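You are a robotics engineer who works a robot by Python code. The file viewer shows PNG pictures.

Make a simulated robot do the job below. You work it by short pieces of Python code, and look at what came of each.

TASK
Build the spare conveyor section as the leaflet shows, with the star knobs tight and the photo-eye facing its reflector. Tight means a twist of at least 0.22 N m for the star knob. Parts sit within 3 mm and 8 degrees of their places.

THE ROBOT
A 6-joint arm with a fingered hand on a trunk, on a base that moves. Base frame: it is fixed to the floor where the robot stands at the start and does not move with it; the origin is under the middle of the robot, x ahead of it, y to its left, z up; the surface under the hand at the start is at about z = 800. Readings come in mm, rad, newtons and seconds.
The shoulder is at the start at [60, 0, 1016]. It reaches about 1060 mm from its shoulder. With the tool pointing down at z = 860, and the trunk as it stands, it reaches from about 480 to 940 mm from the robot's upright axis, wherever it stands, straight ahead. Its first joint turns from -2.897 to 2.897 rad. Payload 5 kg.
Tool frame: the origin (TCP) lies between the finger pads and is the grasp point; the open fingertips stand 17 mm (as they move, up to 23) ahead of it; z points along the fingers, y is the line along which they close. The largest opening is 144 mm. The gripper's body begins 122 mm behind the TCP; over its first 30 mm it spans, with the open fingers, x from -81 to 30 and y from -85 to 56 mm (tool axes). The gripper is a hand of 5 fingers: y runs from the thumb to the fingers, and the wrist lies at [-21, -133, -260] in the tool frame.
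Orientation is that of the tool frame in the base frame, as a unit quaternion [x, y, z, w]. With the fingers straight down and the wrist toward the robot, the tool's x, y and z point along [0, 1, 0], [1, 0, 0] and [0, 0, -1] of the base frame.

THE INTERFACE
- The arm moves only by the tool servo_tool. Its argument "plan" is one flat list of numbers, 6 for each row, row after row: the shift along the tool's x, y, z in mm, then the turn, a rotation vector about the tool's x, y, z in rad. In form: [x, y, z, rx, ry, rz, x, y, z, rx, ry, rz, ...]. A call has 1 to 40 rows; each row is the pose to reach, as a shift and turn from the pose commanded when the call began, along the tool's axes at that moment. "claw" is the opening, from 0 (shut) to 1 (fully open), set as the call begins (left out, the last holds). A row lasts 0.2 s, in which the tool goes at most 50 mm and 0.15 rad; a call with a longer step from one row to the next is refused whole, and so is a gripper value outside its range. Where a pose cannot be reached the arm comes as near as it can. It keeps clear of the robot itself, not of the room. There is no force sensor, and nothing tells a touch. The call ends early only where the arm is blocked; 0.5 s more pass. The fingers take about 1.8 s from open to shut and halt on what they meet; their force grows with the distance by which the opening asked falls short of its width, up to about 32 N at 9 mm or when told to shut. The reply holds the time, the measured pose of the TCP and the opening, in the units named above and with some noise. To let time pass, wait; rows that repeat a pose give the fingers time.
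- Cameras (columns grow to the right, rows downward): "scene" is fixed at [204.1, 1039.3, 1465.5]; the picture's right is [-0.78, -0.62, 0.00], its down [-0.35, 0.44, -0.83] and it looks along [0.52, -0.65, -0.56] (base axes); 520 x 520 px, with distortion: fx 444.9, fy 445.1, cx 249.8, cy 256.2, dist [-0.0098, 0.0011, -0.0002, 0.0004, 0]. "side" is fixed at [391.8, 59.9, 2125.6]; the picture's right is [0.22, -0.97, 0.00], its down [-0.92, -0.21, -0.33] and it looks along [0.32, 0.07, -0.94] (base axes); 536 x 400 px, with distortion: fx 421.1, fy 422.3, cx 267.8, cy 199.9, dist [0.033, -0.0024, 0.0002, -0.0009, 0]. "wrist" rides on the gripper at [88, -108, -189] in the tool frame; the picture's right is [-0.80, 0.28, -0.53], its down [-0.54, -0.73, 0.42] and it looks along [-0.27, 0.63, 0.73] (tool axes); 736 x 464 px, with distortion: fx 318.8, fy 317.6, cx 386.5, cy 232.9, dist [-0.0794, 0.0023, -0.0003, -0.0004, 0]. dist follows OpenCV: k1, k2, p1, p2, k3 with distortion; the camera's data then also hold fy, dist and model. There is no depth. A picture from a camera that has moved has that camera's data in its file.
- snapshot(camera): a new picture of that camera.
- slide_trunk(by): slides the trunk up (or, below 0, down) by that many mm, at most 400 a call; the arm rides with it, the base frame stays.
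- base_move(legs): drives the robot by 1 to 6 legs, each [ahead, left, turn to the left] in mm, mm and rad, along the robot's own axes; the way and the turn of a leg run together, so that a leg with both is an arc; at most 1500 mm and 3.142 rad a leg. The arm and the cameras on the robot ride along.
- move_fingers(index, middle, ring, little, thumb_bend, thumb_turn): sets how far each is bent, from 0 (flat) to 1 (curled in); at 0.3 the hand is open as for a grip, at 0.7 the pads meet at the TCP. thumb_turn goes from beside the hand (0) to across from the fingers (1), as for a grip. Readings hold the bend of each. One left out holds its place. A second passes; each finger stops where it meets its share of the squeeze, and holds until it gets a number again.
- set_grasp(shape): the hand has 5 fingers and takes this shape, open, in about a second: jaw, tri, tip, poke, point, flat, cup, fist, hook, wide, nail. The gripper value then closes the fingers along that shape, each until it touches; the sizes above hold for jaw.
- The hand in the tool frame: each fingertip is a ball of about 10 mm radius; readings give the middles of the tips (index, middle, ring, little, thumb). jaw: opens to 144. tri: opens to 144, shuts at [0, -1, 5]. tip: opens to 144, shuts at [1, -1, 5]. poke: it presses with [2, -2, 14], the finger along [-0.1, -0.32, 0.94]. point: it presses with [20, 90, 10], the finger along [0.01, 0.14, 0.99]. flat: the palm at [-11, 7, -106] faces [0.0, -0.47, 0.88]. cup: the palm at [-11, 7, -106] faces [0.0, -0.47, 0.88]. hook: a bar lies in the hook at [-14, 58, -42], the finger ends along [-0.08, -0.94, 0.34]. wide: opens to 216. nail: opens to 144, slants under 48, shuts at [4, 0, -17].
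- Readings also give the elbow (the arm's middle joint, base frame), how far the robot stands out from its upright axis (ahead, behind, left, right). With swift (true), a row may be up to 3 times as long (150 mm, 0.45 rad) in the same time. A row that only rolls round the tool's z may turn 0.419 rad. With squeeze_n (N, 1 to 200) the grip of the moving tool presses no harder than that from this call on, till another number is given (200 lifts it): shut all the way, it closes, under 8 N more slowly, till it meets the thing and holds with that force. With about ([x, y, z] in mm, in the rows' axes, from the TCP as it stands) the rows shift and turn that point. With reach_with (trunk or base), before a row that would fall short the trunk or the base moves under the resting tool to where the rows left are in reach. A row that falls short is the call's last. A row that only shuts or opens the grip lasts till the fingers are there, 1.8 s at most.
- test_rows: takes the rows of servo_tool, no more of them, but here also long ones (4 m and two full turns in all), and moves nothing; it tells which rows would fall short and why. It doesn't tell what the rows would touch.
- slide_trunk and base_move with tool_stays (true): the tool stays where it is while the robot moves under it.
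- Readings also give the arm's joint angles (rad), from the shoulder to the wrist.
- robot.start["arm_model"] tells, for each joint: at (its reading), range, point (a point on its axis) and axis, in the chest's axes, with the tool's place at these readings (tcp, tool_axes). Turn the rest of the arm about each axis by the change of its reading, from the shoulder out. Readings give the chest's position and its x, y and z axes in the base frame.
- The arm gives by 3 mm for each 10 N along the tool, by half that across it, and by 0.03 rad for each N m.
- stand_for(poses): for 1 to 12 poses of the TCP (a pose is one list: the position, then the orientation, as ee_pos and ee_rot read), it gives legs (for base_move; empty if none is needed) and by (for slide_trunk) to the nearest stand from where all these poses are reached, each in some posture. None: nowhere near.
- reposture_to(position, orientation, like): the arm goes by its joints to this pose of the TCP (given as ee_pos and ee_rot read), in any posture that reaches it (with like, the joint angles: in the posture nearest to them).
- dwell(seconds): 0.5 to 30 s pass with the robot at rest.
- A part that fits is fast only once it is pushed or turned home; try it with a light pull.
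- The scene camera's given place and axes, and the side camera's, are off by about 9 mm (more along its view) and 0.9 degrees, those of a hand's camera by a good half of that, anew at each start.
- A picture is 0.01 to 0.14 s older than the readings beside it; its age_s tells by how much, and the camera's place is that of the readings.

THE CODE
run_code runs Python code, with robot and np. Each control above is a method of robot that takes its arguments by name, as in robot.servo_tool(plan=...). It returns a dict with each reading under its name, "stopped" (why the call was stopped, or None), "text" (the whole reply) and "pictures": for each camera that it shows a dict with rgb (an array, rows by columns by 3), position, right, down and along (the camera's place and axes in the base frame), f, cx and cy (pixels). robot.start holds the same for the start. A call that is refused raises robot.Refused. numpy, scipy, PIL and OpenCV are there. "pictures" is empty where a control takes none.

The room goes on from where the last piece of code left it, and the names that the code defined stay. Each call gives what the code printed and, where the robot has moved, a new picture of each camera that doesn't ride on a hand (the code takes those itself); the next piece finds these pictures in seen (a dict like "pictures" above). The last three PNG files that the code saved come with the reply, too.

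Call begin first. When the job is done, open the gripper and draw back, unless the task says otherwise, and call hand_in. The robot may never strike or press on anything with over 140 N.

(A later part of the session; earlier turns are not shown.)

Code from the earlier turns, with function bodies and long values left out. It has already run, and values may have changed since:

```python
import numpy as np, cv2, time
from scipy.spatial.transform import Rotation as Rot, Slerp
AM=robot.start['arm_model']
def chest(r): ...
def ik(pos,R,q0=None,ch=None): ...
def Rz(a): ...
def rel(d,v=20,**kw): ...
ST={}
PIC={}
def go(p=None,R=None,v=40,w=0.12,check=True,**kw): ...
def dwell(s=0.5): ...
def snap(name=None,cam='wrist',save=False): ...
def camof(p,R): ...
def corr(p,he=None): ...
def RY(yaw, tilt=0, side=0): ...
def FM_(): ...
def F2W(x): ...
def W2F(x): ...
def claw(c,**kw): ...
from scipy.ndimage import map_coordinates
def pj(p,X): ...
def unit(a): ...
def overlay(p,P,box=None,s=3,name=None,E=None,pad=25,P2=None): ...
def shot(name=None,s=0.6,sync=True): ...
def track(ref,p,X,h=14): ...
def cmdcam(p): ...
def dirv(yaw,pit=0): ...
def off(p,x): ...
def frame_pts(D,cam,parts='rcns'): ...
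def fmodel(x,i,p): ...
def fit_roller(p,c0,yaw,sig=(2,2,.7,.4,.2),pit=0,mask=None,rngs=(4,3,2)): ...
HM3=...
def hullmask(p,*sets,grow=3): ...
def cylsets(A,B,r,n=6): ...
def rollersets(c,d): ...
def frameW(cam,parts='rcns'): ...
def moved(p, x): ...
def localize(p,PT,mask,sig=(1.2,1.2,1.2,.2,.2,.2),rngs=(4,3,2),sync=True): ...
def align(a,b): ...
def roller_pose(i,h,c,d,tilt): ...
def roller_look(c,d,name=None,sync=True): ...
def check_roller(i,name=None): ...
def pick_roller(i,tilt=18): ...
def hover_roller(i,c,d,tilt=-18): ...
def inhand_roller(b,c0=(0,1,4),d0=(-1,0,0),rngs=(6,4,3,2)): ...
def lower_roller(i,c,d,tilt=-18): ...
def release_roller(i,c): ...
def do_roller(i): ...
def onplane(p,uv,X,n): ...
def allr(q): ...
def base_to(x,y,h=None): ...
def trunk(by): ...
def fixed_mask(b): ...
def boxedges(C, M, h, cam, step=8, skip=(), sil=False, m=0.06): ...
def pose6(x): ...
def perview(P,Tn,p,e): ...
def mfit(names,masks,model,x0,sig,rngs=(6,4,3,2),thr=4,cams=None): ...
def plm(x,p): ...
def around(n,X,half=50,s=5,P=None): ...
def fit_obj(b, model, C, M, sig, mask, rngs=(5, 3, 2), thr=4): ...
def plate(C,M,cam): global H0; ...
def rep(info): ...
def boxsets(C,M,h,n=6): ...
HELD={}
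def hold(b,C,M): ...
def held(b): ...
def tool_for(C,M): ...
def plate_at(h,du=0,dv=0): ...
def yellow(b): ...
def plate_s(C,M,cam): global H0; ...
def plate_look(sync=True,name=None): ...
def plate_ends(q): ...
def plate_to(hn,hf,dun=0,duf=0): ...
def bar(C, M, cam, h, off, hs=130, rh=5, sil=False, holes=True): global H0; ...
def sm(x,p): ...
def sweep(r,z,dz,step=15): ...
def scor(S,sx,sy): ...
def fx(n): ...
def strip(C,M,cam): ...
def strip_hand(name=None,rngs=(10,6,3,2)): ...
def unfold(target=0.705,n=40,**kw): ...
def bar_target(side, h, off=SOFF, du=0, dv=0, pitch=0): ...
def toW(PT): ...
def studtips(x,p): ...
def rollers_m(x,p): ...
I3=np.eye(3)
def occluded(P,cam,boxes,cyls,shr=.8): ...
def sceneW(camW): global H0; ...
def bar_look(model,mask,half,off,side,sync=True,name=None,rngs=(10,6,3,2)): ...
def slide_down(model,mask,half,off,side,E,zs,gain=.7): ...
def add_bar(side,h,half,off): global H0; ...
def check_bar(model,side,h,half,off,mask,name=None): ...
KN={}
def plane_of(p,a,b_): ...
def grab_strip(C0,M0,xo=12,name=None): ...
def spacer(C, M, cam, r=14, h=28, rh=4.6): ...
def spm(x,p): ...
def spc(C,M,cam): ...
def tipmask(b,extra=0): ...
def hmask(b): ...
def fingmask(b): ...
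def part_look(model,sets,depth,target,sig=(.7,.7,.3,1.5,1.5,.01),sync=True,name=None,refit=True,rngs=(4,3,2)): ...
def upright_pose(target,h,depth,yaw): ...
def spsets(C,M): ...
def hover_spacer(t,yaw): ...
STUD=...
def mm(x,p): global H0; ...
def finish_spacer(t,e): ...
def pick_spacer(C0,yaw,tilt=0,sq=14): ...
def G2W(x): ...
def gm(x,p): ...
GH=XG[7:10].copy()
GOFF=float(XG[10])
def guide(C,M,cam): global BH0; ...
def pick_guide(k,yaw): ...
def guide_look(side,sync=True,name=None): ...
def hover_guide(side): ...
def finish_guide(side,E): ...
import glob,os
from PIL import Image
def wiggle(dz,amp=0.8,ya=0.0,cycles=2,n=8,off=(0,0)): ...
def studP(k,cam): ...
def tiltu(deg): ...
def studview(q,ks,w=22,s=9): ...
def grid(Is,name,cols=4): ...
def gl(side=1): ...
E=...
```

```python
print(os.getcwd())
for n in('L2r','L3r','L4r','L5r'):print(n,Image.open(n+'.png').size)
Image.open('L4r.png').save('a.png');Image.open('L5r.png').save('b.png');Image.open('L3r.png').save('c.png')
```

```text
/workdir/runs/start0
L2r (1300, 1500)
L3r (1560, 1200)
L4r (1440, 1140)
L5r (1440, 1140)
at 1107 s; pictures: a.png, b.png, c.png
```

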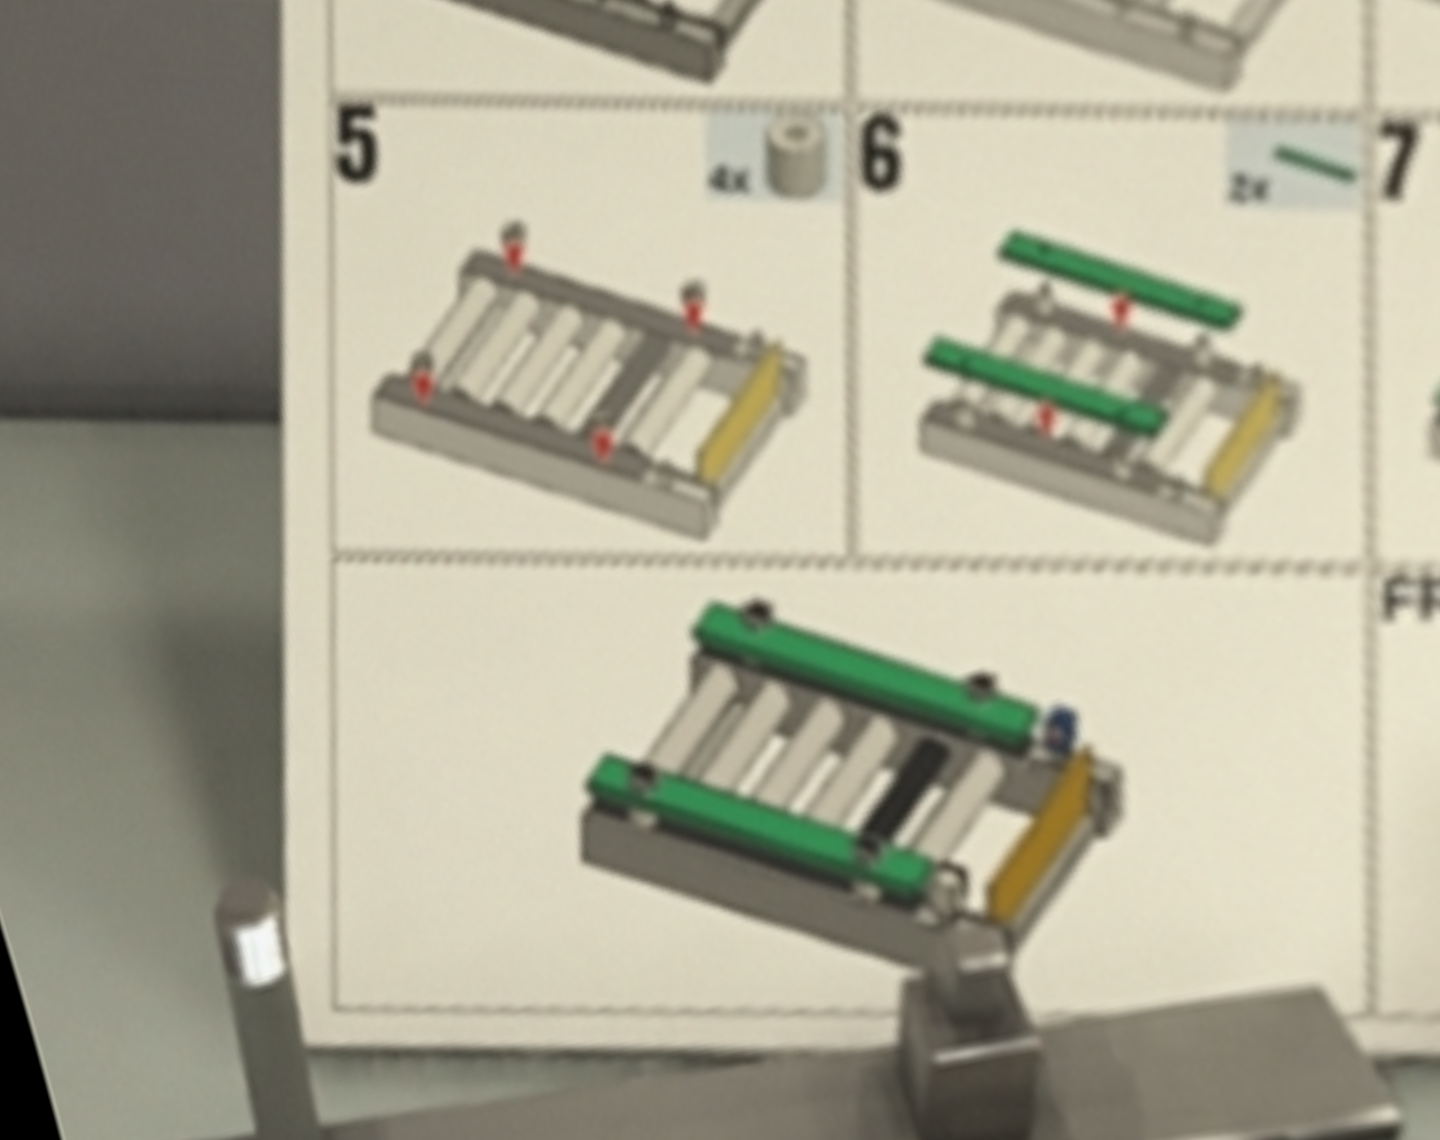

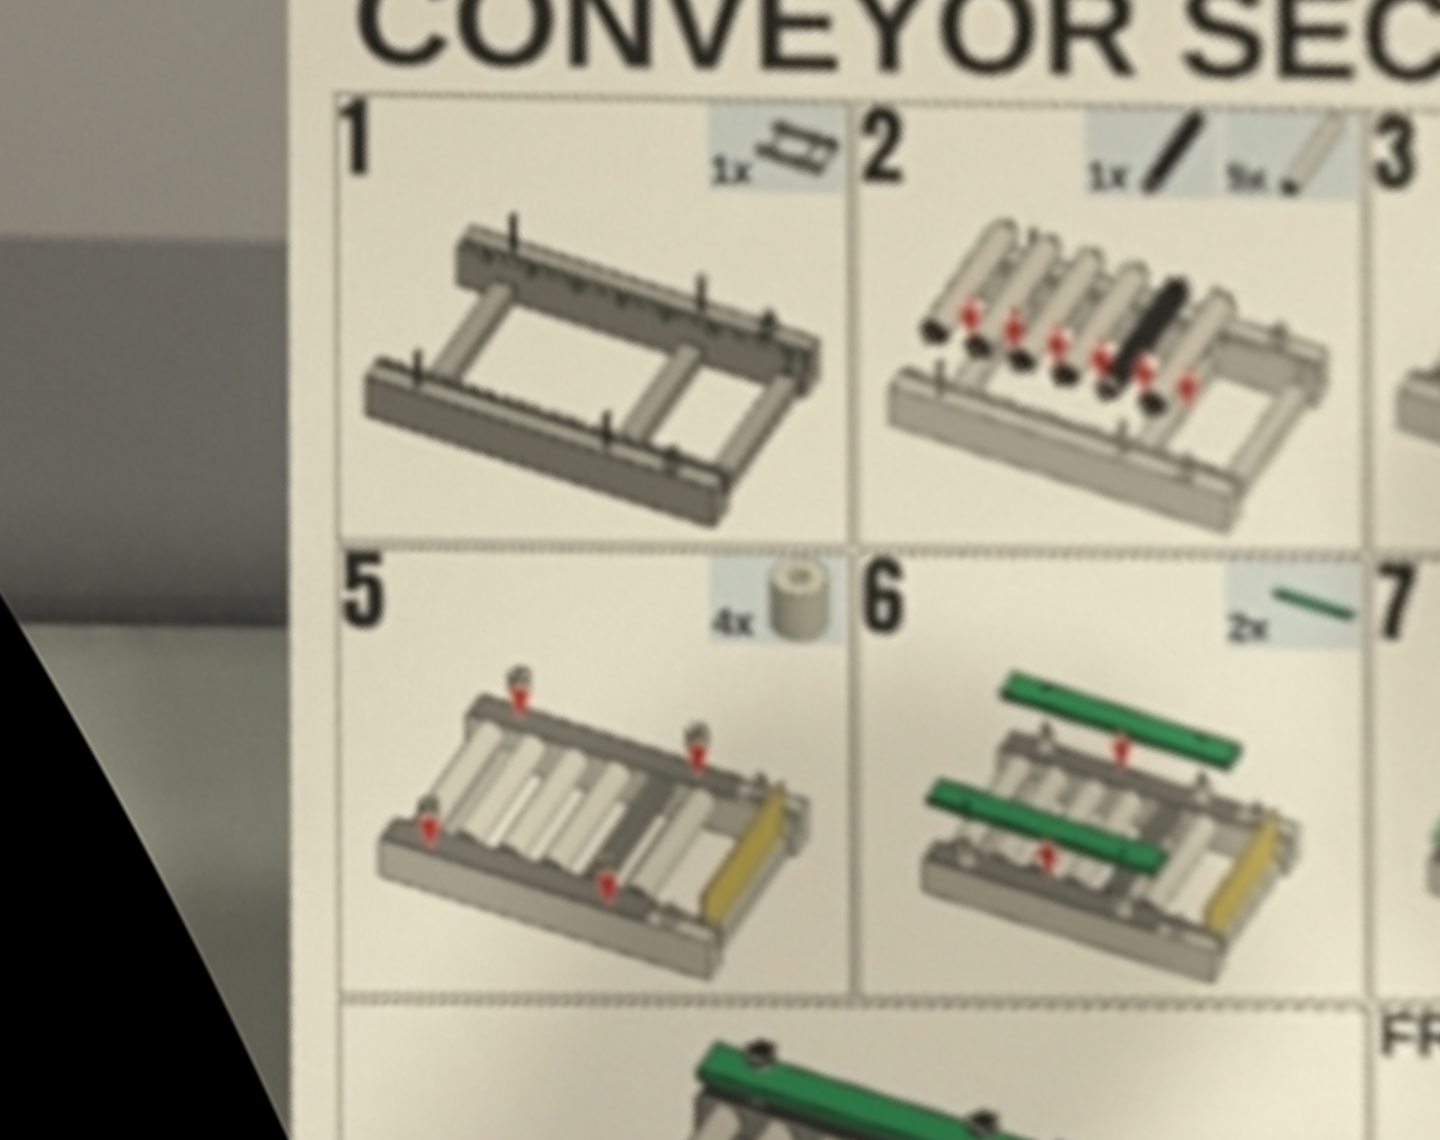

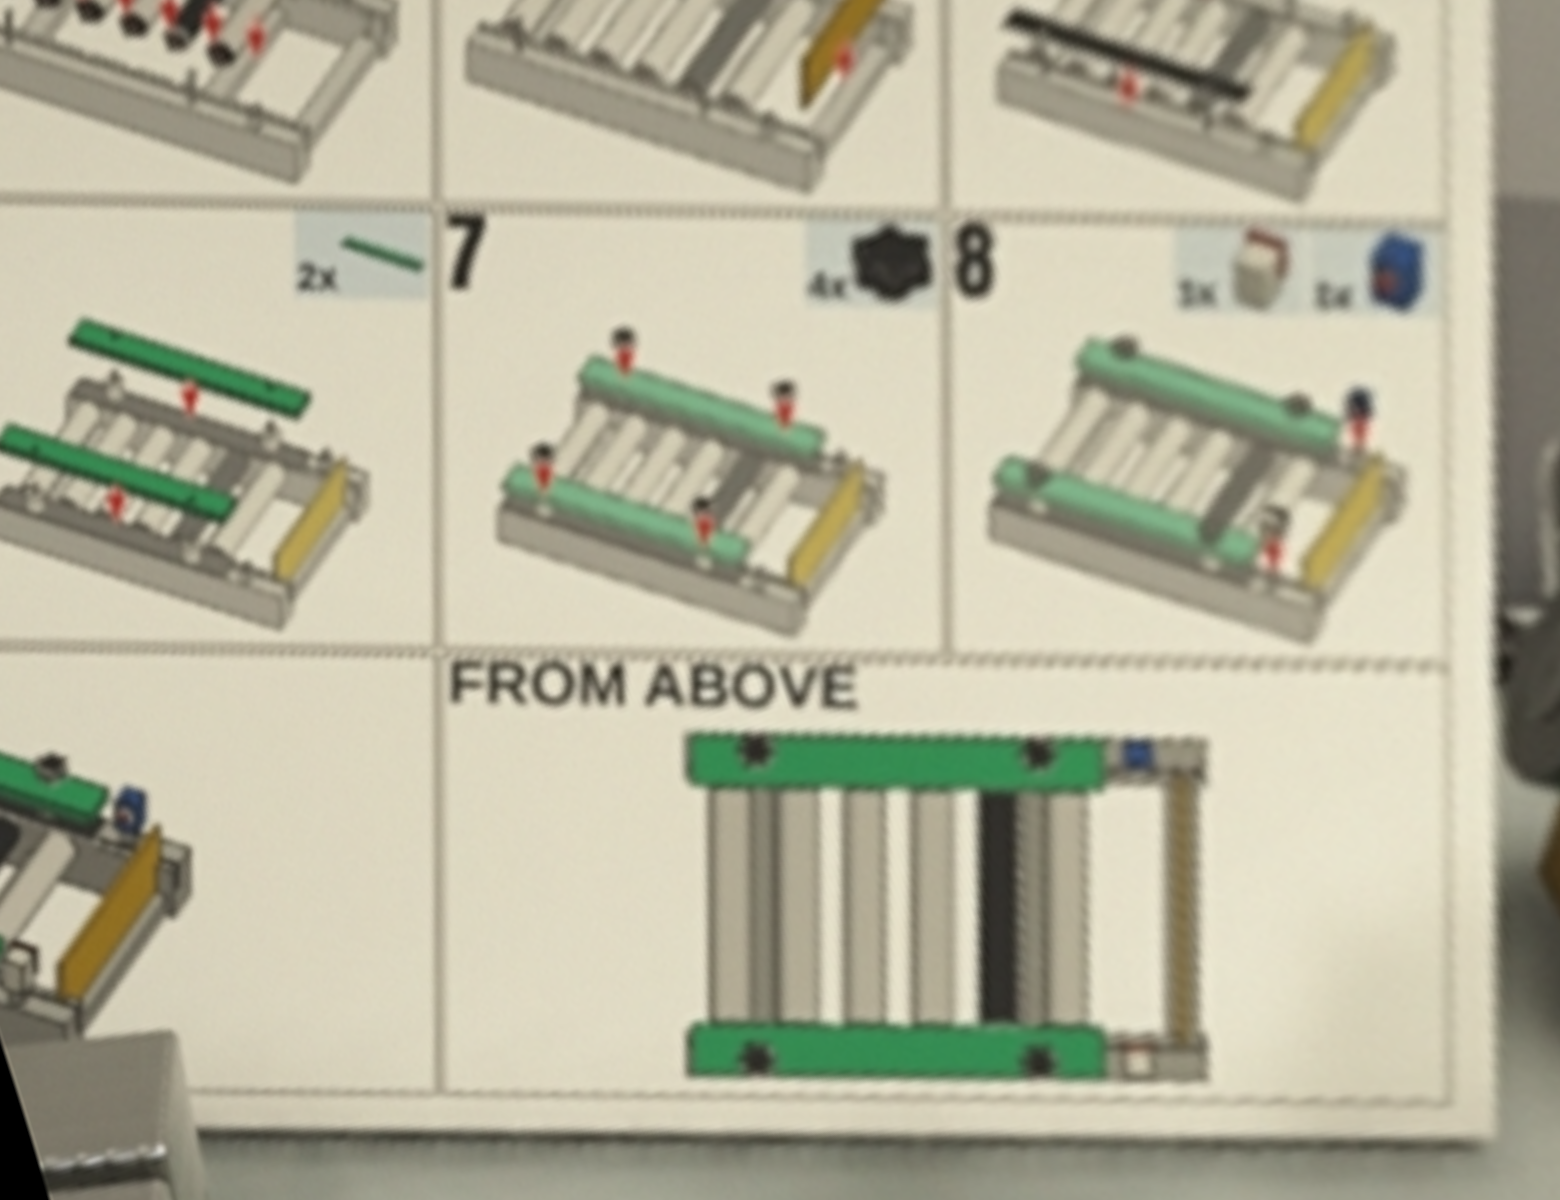

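```python
go([ST['p'][0],ST['p'][1],1010],v=20,quiet=True)
base_to(200,260,0.074)
claw(0.33)
K3=np.array(KN[3]);print(KN)
ims=[]
for k,(d,yaw,tl) in enumerate([((-40,-10,70),10,0),((-60,-95,60),20,0),((-20,-60,50),-20,0)]):
    p=K3+d
    go([p[0],p[1],max(p[2],ST['p'][2]) if k==0 else p[2]],RY(yaw,tl),v=25,quiet=True);go(p,v=20,quiet=True);b=shot('KA%d'%k);ims.append(around(b,K3-[0,0,8],40,6))
grid(ims,'a.png');Image.fromarray(b['rgb']).save('b.png')
```

```text
base None [201.3, 265.3, 0.069] [200.6, 261.4, 1013.6] [848.5, 428.4, 1011.7]
{1: array([1030.974,  655.746,  817.254]), 2: array([1117.869,  502.054,  820.366]), 3: array([1099.629,  219.478,  821.24 ]), 4: array([1190.967, -480.619,  817.189])}
at 1123 s; pictures: scene, side, a.png, b.png
```

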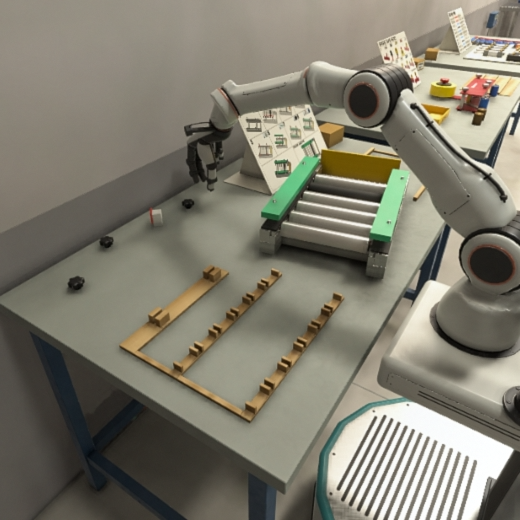

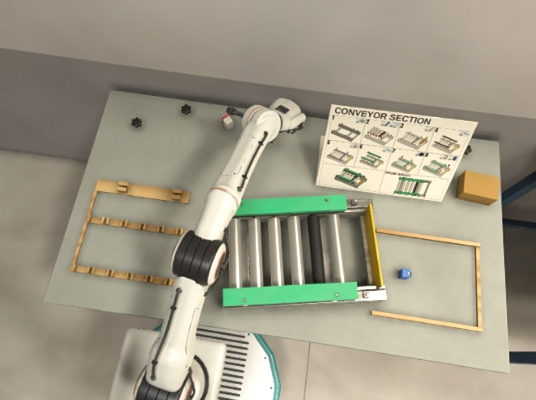

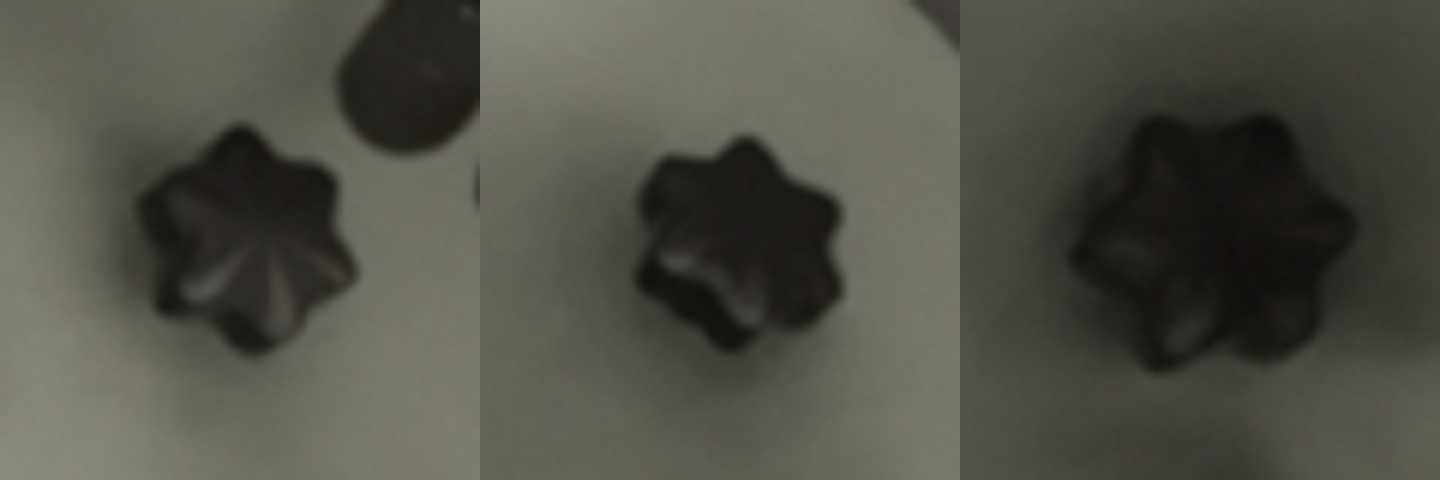

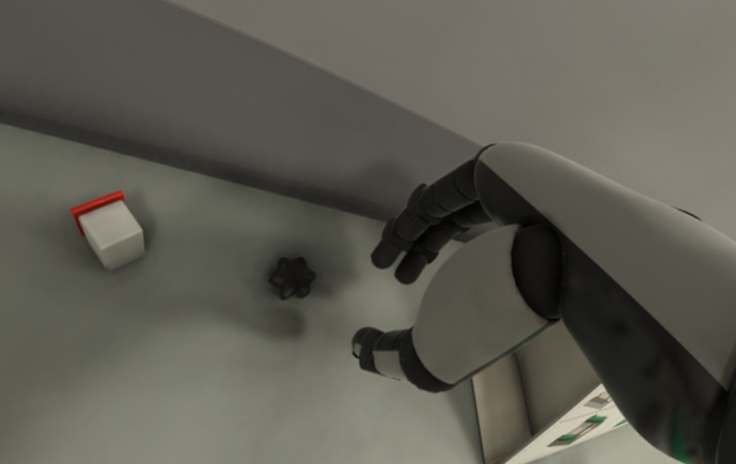

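```python
go([1040,200,900],RY(0),v=25,quiet=True)
ims=[]
for k,(p,yaw,tl) in enumerate([((1010,200,850),0,30),((1030,240,850),-10,50)]):
    R=RY(yaw,tl);p=np.array(p,float)
    print(camof(p,R)['position'],ik(p,R),p+R@[-21,-133,-260],pj(camof(p,R),K3))
```

```text
[821.969 288.2   959.679] (array([ 0.235,  0.544,  0.   ,  1.894, -0.195, -0.562,  0.379]), 1.4601625163299922e-13) [ 764.819  179.    1008.667] [[351.767 255.799]]
[834.367 364.056 888.754] (array([ 0.058,  0.701,  0.   ,  1.95 ,  0.548, -1.22 ,  0.237]), 3.903674898753855e-13) [746.016 268.75  915.241] [[359.526 303.936]]
at 1124 s; pictures: scene, side
```

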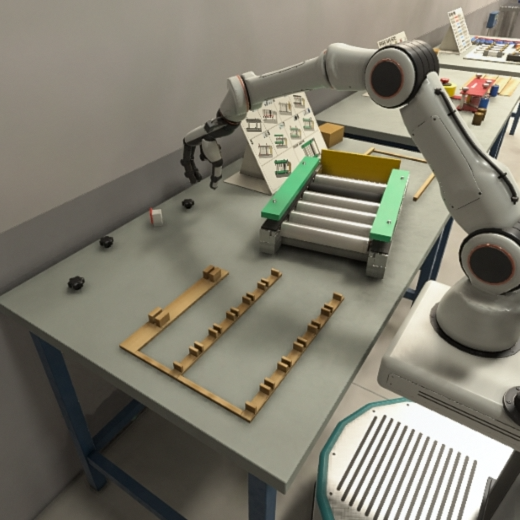

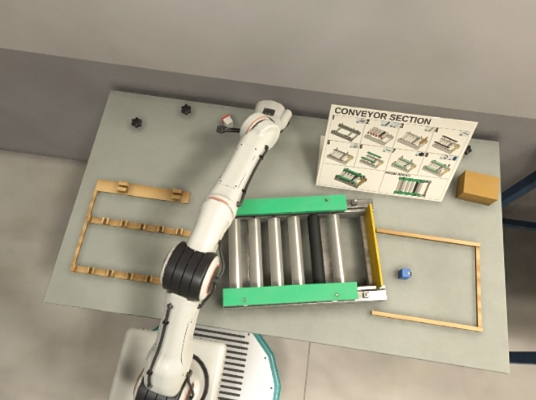

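```python
go([990,200,850],RY(15,12),v=20,quiet=True);b=shot('KA3')
def gam(p,g=.6):
    q=dict(p);q['rgb']=(255*(p['rgb']/255.)**g).astype('u1');return q
grid([around(gam(b),np.array(KN[k])-[0,0,8],28,9) for k in(3,2,1)],'a.png');Image.fromarray(b['rgb']).save('c.png')
```

```text
at 1125 s; pictures: scene, side, a.png, c.png
```

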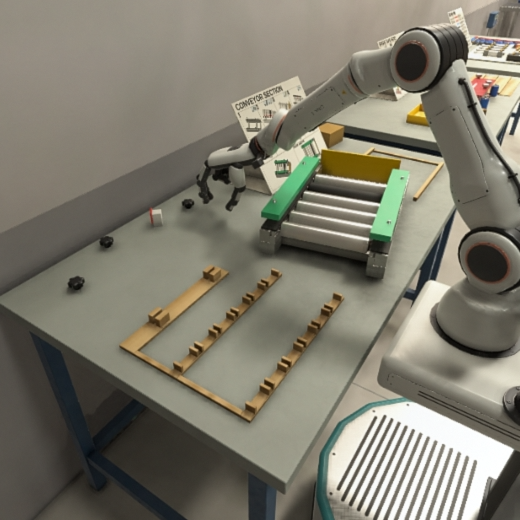

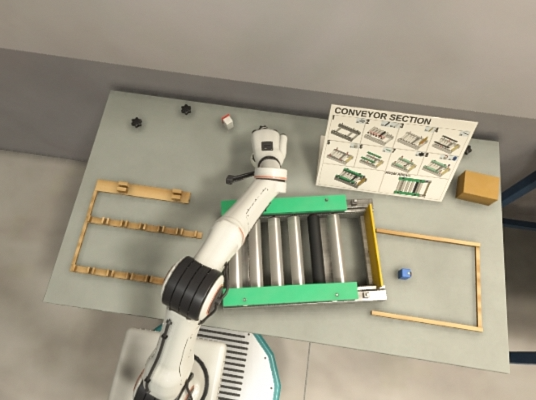

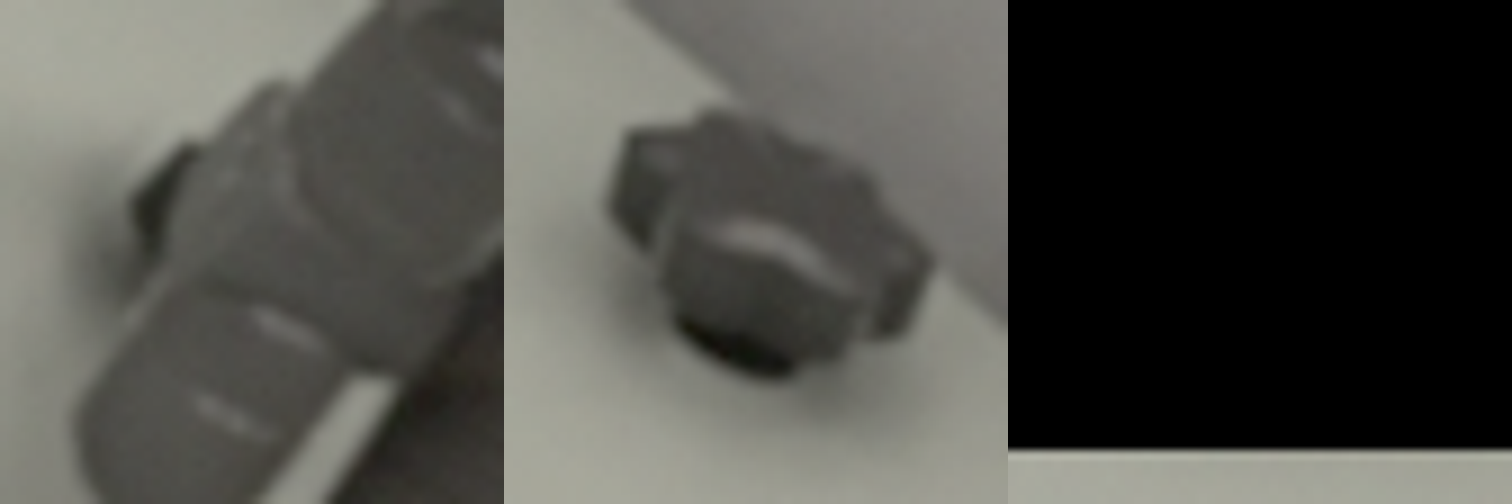

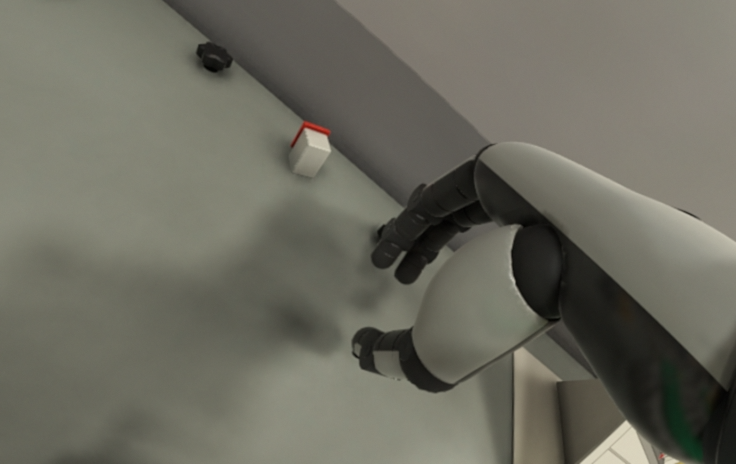

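```python
KP=np.array([19.,14.5,12.,10.,21.])  # lobe r, valley r, star thickness, hub r, height
def star_r(t,kp): return (kp[0]+kp[1])/2+(kp[0]-kp[1])/2*np.cos(6*t)
def knob_pts(kp,n=72):
    t=np.arange(n)*2*np.pi/n;r=star_r(t,kp);dr=-3*(kp[0]-kp[1])*np.sin(6*t);z=0*t
    e=np.c_[np.cos(t),np.sin(t),z];f=np.c_[-np.sin(t),np.cos(t),z]
    P=e*r[:,None];Tn=unit(e*dr[:,None]+f*r[:,None]);N=np.c_[Tn[:,1],-Tn[:,0],z]
    return np.vstack([P,P-[0,0,kp[2]],(e*kp[3]-[0,0,kp[4]])[::2]]),np.vstack([Tn,Tn,f[::2]]),np.vstack([N,N,e[::2]])
def knob_vis(C,M,cam,kp):
    P,Tn,N=knob_pts(kp);c=(np.array(cam)-C)@M;Q=P+N*1.2;d=Q-c
    hit=np.zeros(len(P),bool)
    for z in np.linspace(0,-kp[4],43):
        X=c+d*((z-c[2])/d[:,2])[:,None];r=np.hypot(X[:,0],X[:,1]);t=np.arctan2(X[:,1],X[:,0])
        hit|=r<(star_r(t,kp) if z>=-kp[2]-.01 else kp[3])
    return ~hit
def knob_model(C0,M0,cam0,kp0=None,hub=True):
    kp0=KP if kp0 is None else kp0
    v=knob_vis(C0,M0,cam0,kp0)
    if not hub: v[144:]=False
    def m(C,M,cam,kp=kp0):
        P,Tn,N=knob_pts(kp);return C+P[v]@M.T,Tn[v]@M.T
    return m
def knob_phase(b,C,mask=None,Mb=None,rng=3):
    # coarse search of the phase by darkness of lobes vs valleys
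    g=cv2.GaussianBlur(b['rgb'].astype('f4')[...,1],(0,0),.7);Mb=I3 if Mb is None else Mb;sc=[]
    for a in range(0,60,2):
        m=knob_model(C,Mb@Rz(a),b['position']);P,Tn=m(C,Mb@Rz(a),None);uv=pj(b,P)
        N=np.cross(Tn,Mb[:,2]);u1=pj(b,P+N*1.3);u0=pj(b,P-N*1.3)
        ok=np.ones(len(uv),bool) if mask is None else mask[np.clip(uv[:,1].round().astype(int),0,463),np.clip(uv[:,0].round().astype(int),0,735)]==0
        s=map_coordinates(g,[u1[:,1],u1[:,0]],order=1)-map_coordinates(g,[u0[:,1],u0[:,0]],order=1)
        sc.append(np.sign(s[ok])@np.sqrt(np.abs(s[ok]))/max(1,ok.sum()))
    return 2*int(np.argmax(sc)),max(sc)
names=['KA0','KA1','KA2']
for n in names: print(knob_phase(corr(PIC[n]),K3))
print(knob_phase(corr(PIC['KA3']),np.array(KN[2])))
```

```text
(46, np.float64(5.62614985874721))
(44, np.float64(4.853089141845703))
(48, np.float64(3.9964497884114585))
(12, np.float64(3.85830227164335))
at 1125 s; pictures: none, as the robot has not moved
```

```python
names=['KA0','KA1','KA2','KA3']
x=np.r_[K3[:2],46,KN[2][:2],12,821,KP]
for it in range(3):
    ms=[knob_model(np.r_[x[:2],x[6]] if n!='KA3' else np.r_[x[3:5],x[6]],Rz(x[2] if n!='KA3' else x[5]),corr(PIC[n])['position'],x[7:]) for n in names]
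    pos=[tuple(corr(PIC[n])['position']) for n in names]
    def mod(x,p):
        i=pos.index(tuple(p['position']));o=0 if i<3 else 3
        return ms[i](np.r_[x[o:o+2],x[6]],Rz(x[o+2]),None,x[7:])
    x,info=mfit(names,[None]*4,mod,x,[3,3,5,3,3,5,2,2,2,3,2,2],rngs=(4,3,2),thr=2.5)
grid([overlay(gam(v),P,None,10,pad=8) for v,P in zip(info['vs'],info['P'])],'b.png')
```

```text
[1099.36  218.45   45.59 1118.86  502.12   14.65  820.78   18.49   14.54    9.24    8.42   20.3 ] 333 0.16 [0.87 0.56 0.38 1.85 1.68 1.31 1.16 0.12 0.14 0.31 0.49 0.54]
[1099.4   218.38   45.59 1119.27  502.31   15.34  820.56   18.54   14.63    9.05    7.53   21.04] 345 0.17 [0.87 0.56 0.38 1.84 1.68 1.32 1.16 0.12 0.13 0.3  0.24 0.36]
[1099.5   218.35   45.59 1119.48  502.46   15.19  820.38   18.56   14.64    9.04    7.44   21.12] 346 0.17 [0.87 0.56 0.38 1.84 1.68 1.27 1.16 0.12 0.13 0.3  0.23 0.35]
at 1125 s; pictures: none, as the robot has not moved
```

```python
grid([overlay(gam(v),P,None,8,pad=6) for v,P in zip(info['vs'],info['P'])],'knobfit.png');XK=x.copy()
```

```text
at 1125 s; pictures: knobfit.png
```

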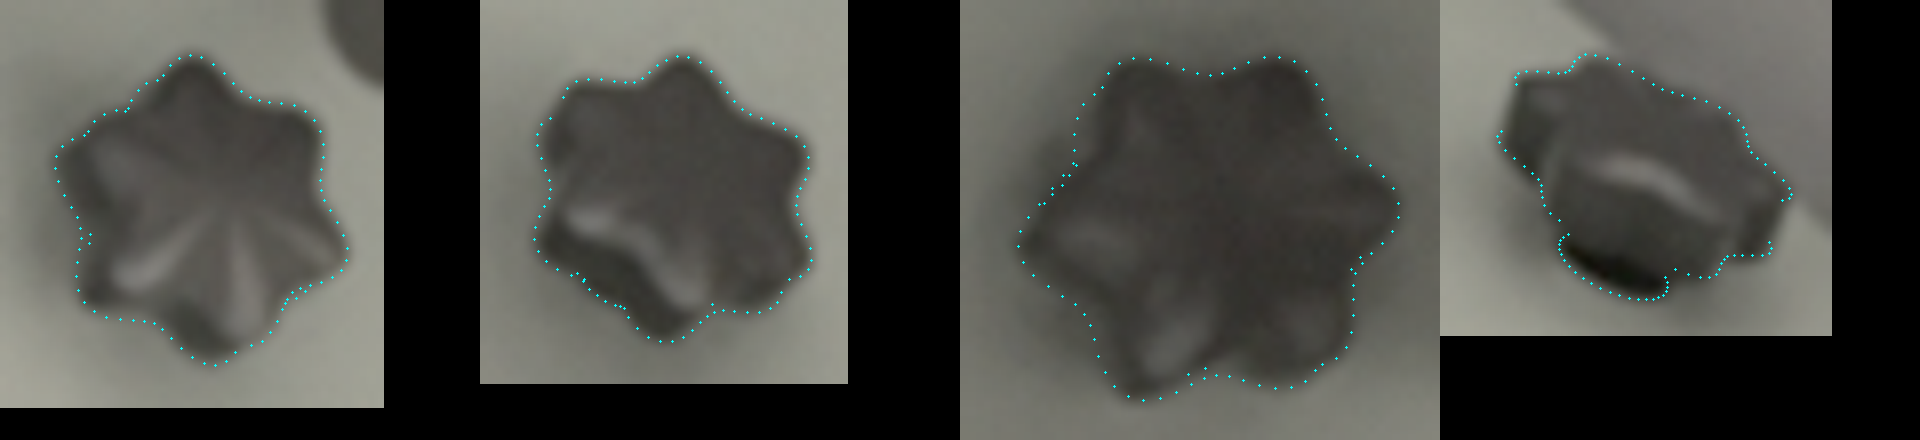

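```python
KP=XK[7:].copy();KH=KP[4];KN[3]=np.r_[XK[:2],820.5];KN[2]=np.r_[XK[3:5],820.5]
def kmask(b): return hmask(b)|fingmask(b)
def fit_knob(b,C,M,sig,mask,rngs=(4,3,2),its=2,hub=False):
    C0,M0=C,M
    for it in range(its):
        m=knob_model(C,M,b['position'],hub=hub)
        C,M,i=fit_obj(b,m,C,M,sig,mask,rngs=rngs if it==0 else (2.5,2),thr=2.5)
    i['x']=np.r_[(C-C0)@M0,np.degrees(Rot.from_matrix(M0.T@M).as_rotvec())]
    return C,M,i
def phase(M): return np.degrees(np.arctan2(M[1,0],M[0,0]))
def near60(ph,y): return ph+60*np.round((y-ph)/60)
def pick_knob(C0,ph,yaw,tilt=0,sq=14):
    Gc=np.array([0,1.0,5.]);up=np.array([0,0,4.5]);R=RY(near60(ph,yaw),tilt);M=Rz(ph)
    go(C0-up-R@Gc+[0,0,35],R,v=15,quiet=True);b=shot();C,M,i1=fit_knob(b,C0,M,[3,3,.7,.2,.2,8],kmask(b),rngs=(6,4,2));print(C,phase(M),rep(i1))
    R=RY(near60(phase(M),yaw),tilt)
    go(C-up-R@Gc+[0,0,10],R,v=10,quiet=True);b=shot();C,M,i1=fit_knob(b,C,M,[2,2,.5,.2,.2,3],kmask(b));print(C,phase(M),rep(i1))
    go(C-up-R@Gc,R,v=5,quiet=True);claw(0,squeeze_n=sq);r=dwell(.8);print(r['width'],r['fingertips'])
    b=shot(sync=False);C,M,i1=fit_knob(b,C,M,[3,3,.7,1,1,6],kmask(b),rngs=(6,4,2));hold(b,C,M);print(HELD['c'],rep(i1))
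    I0=around(gam(b),C-[0,0,5],55,6,i1['P'])
    rel([0,0,16],v=6,quiet=True);rel([0,0,30],v=15,quiet=True)
    b=shot('knh',sync=False);C,M,i1=fit_knob(b,*held(b),[1.5,1.5,.6,4,4,4],kmask(b));hold(b,C,M);print(HELD['c'],HELD['M'][:,2],rep(i1))
    return [I0,around(gam(b),C-[0,0,5],55,6,i1['P'])]
go([1040,210,890],RY(0),v=20,quiet=True);claw(0.36)
grid(pick_knob(KN[3],45.6,-10),'a.png')
```

```text
[1100.216  219.558  820.476] 45.57704784109015 [ 1.36  0.33 -0.02  0.01  0.02 -0.02] n74 med0.23 sd[0.13 0.42 0.61 0.2  0.2  0.72]
[1098.924  219.023  820.553] 45.49502099212126 [-1.29  0.55  0.08 -0.03 -0.01 -0.08] n75 med0.23 sd[0.12 0.34 0.44 0.2  0.2  0.62]
24.2 [[12.2, 19.1, 4.7], [-12.0, 21.0, 6.4], [-34.8, -8.9, -90.5], [-52.2, -9.2, -97.6], [-0.1, -25.1, 4.2]]
[ 0.452 -0.992  0.367] [-0.74  2.29  0.73 -0.53  0.58 -0.47] n25 med0.18 sd[0.2  0.5  0.63 0.93 0.96 1.03]
[-0.249 -1.192  0.594] [-0.03  -0.006 -1.   ] [-0.7  -0.18 -0.24  0.83 -2.33  1.49] n32 med0.10 sd[0.23 0.44 0.56 1.95 1.86 1.14]
at 1137 s; pictures: scene, side, a.png
```

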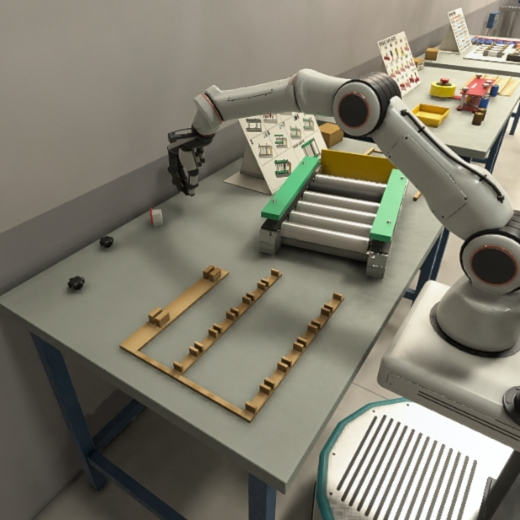

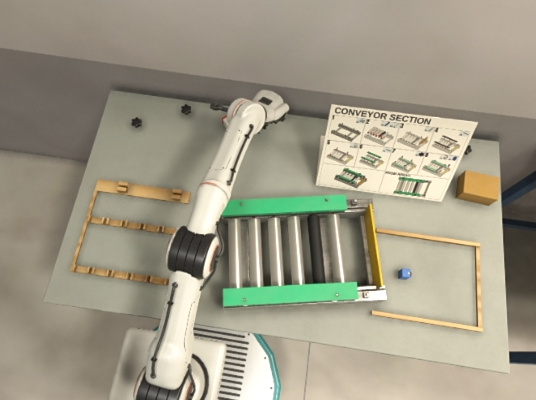

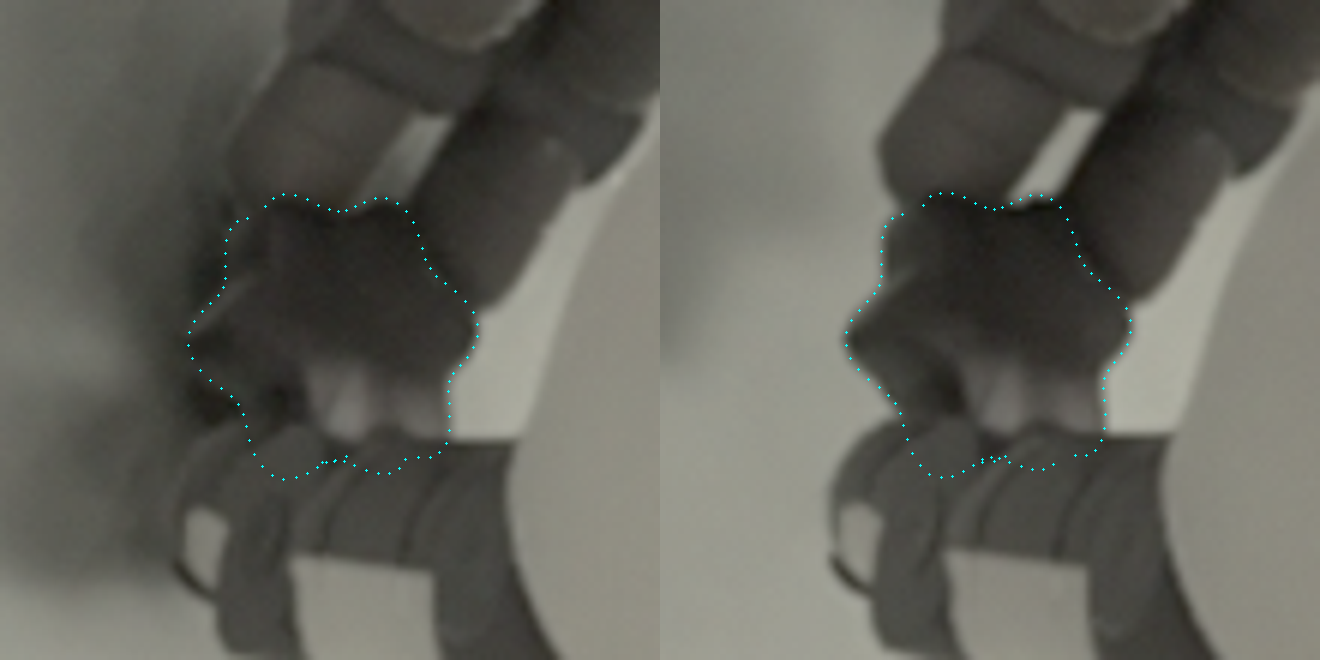

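```python
def chest_for(x,y,h,z=None):
    c,Cc=chest(ST['r']);X,Y,H=ST['r']['robot x, y, heading'];Rr=Rz(np.degrees(h-H))
    c2=np.r_[x,y,0]+Rr@(c-[X,Y,0])
    if z is not None:c2[2]=z
    return c2,Rr@Cc
def yaw_range(p,ch=None,verbose=False):
    ch=ch or chest(ST['r']);d=p-ch[0];rad=np.degrees(np.arctan2(d[1],d[0]))
    q0,e=ik(p,RY(rad),[0,0.2,0,1.8,0,1.0,0],ch);out=[];Q={}
    for sg in(1,-1):
        q=q0;y=rad
        for k in range(1,60):
            q2,e=ik(p,RY(rad+sg*5*k),q,ch)
            if e>.5 or np.abs(q2-q).max()>.3:break
            q=q2;y=rad+sg*5*k;Q[round(y)]=q
        out.append(round(y))
    if verbose:
        for y in sorted(Q)[::4]:print(y,Q[y].round(2))
    return round(rad),out,round(np.hypot(d[0],d[1]))
print(AM['range'])
for k in STUD: print(k,F2W(np.r_[STUD[k],72]),yaw_range(F2W(np.r_[STUD[k],72]),verbose=(k=='FL')))
```

```text
[[-2.86234, 2.86234], [-1.46608, 2.05949], [0.0, 0.0], [0.03491, 2.56563], [-2.86234, 2.86234], [-2.86234, 2.86234], [-3.00197, 3.00197]]
-230 [ 0.29  0.63  0.    1.23 -0.44  2.28  2.95]
-210 [ 0.22  0.68  0.    1.14 -0.75  2.49  2.54]
-190 [ 0.15  0.69  0.    1.12 -1.    2.6   2.17]
-170 [ 0.08  0.66  0.    1.17 -1.13  2.53  1.94]
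-150 [ 0.01  0.59  0.    1.29 -1.16  2.34  1.8 ]
-130 [-0.04  0.49  0.    1.44 -1.15  2.1   1.71]
-110 [-0.08  0.37  0.    1.61 -1.14  1.83  1.62]
-90 [-0.09  0.25  0.    1.78 -1.12  1.55  1.52]
-70 [-0.08  0.13  0.    1.93 -1.09  1.25  1.38]
-50 [-0.02  0.02  0.    2.05 -1.    0.94  1.17]
-30 [ 0.08 -0.05  0.    2.13 -0.76  0.64  0.77]
-10 [ 0.2  -0.06  0.    2.14 -0.18  0.48 -0.03]
15 [ 0.33  0.    0.    2.08  0.43  0.66 -1.13]
35 [ 0.4   0.1   0.    1.97  0.49  0.94 -1.65]
55 [ 0.42  0.22  0.    1.82  0.39  1.24 -2.02]
75 [ 0.42  0.34  0.    1.65  0.22  1.53 -2.35]
95 [ 0.38  0.46  0.    1.48  0.02  1.82 -2.68]
FL [786.223 212.454 941.498] (-5, [110, -230], 588)
FR [857.041 -36.885 941.498] (-24, [81, -149], 721)
NL [513.798 135.079 941.498] (-22, [-22, -22], 338)
NR [ 584.616 -114.259  941.498] (-44, [66, -274], 537)
at 1137 s; pictures: none, as the robot has not moved
```

```python
def knsets(C,M): return cylsets(C,C-M[:,2]*KH,19,1)
def knob_look(t,sync=True,refit=True,sig=(.7,.7,.4,1,1,4),name=None,quiet=False):
    b=shot(name,sync=False);c0=HELD['c'].copy();M0=HELD['M'].copy();C,M=held(b);i=dict(n=0,med=0,P=np.zeros((0,3)))
    if refit: C,M,i=fit_knob(b,C,M,sig,kmask(b));hold(b,C,M)
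    PT=sceneW(b['position'])
    q,i2=localize(b,PT,HM3|kmask(b)|hullmask(b,*knsets(C,M)),sync=sync)
    C,M=held(q);e=W2F(C-M[:,2]*KH)-np.r_[t,0];lag=q['tp']-ST['p'];lr=np.degrees(Rot.from_matrix(q['tR']@ST['R'].T).as_rotvec())
    if not quiet: print('slip',(HELD['c']-c0).round(1),np.degrees(Rot.from_matrix(M0.T@HELD['M']).as_rotvec()).round(1),i['n'],i['med'],'loc',i2['x'][:3].round(1),i2['n'],i2['med'],'| bottom',e.round(1),'lean',np.degrees(M[:2,2]@FM_()[:2,:2]).round(1),'lag',lag.round(1),lr.round(2))
    return q,np.vstack([knob_model(C,M,q['position'])(C,M,None)[0],PT[0]]),e,lag
def upright_held():
    M=HELD['M'];HELD['M']=align(M[:,2],[0,0,-1])@M
upright_held();HELD['c']=np.array([0.1,-1.1,0.5])
t=STUD['FL']
go([1080,219,960],v=20,quiet=True)
p,R=upright_pose(t,110,KH,40);go(p,R,v=25,w=.1,quiet=True)
go(*upright_pose(t,100,KH,100),v=12,w=.1,quiet=True)
go(*upright_pose(t,70,KH,100),v=10,quiet=True)
q,P,e,lag=knob_look(t);overlay(q,P,(0,0,736,464),2,'b.png')
```

```text
slip [-0.2  0.3  0.2] [ 0.8 -1.   1.2] 28 0.27 loc [-0.8 -0.2 -0.6] 131 0.21 | bottom [-1.6  0.6 69.9] lean [-0.1  1.6] lag [0. 0. 0.] [0. 0. 0.]
at 1146 s; pictures: scene, side, b.png
```

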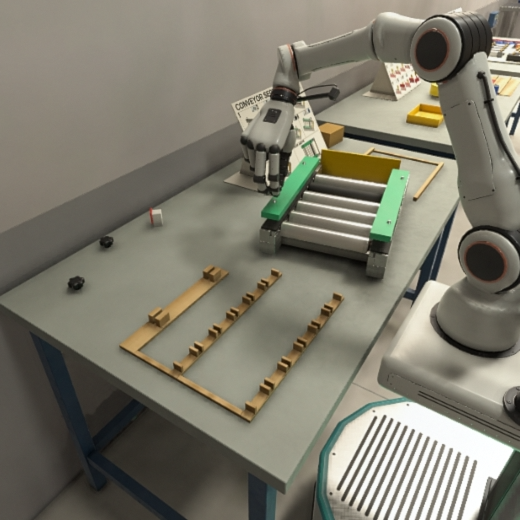

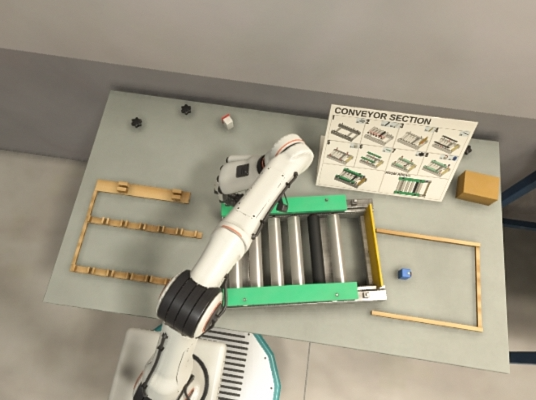

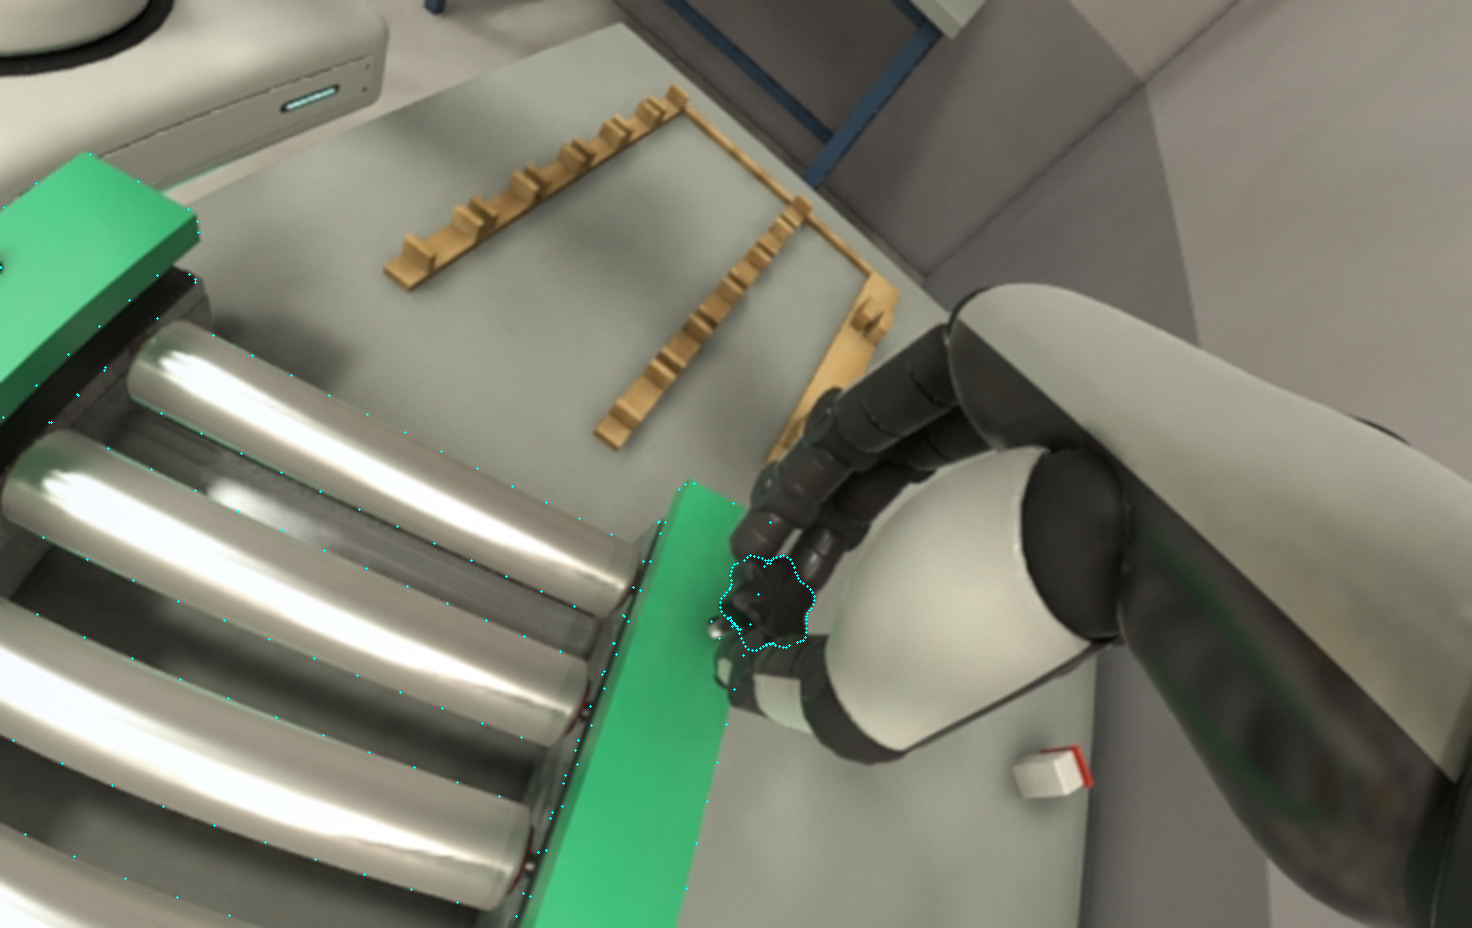

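```python
upright_held()
SG=(.5,.5,.3,.05,.05,4)
for it in range(4):
    go(*upright_pose(t,59,KH,100),v=4,w=.02,quiet=True);q,P,e,lag=knob_look(t,sig=SG)
    if np.linalg.norm(e[:2])<.6:break
for k in range(5):
    rel(FM_()@np.array([-.4*e[0],-.4*e[1],-2.5]),v=1.25,quiet=True);q,P,e,lag=knob_look(t,sync=False,sig=SG)
    if lag[2]>2.2:break
overlay(gam(q),P,(300,220,460,380),6,'a.png')
```

```text
slip [ 0.  -0.1  0.2] [ 0.  -0.   1.4] 29 0.32 loc [ 0.4  0.6 -0.2] 129 0.21 | bottom [-0.1  0.1 59.1] lean [ 0.2 -0.1] lag [0. 0. 0.] [0. 0. 0.]
slip [-0.3 -0.1  0.2] [ 0.  -0.  -0.6] 29 0.51 loc [-0.2  0.  -0.6] 129 0.19 | bottom [-0.9  0.7 56.6] lean [ 0.2 -0. ] lag [0.1 1.1 0.2] [-0.01  0.01 -0.  ]
slip [ 0.1 -0.2  0.1] [-0.  -0.   0.1] 29 0.37 loc [0.9 1.1 0.7] 128 0.2 | bottom [-0.   0.8 53.2] lean [ 0.2 -0.1] lag [ 0.6  0.9 -0.6] [-0.02 -0.    0.03]
slip [-0.3  0.2  0. ] [-0.  -0.  -0.3] 27 0.31 loc [-0.5  0.8  0.2] 127 0.18 | bottom [ 0.2  1.1 52.7] lean [ 0.2 -0.1] lag [1.  0.6 1.3] [-0.02 -0.08 -0.09]
slip [-0.2  0.2 -0. ] [-0.  -0.   0.3] 27 0.24 loc [-0.5  0.7  0.1] 127 0.2 | bottom [-0.   1.3 52.3] lean [ 0.2 -0.2] lag [1.5 0.7 3.5] [-0.03 -0.15 -0.14]
at 1154 s; pictures: scene, side, a.png
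```

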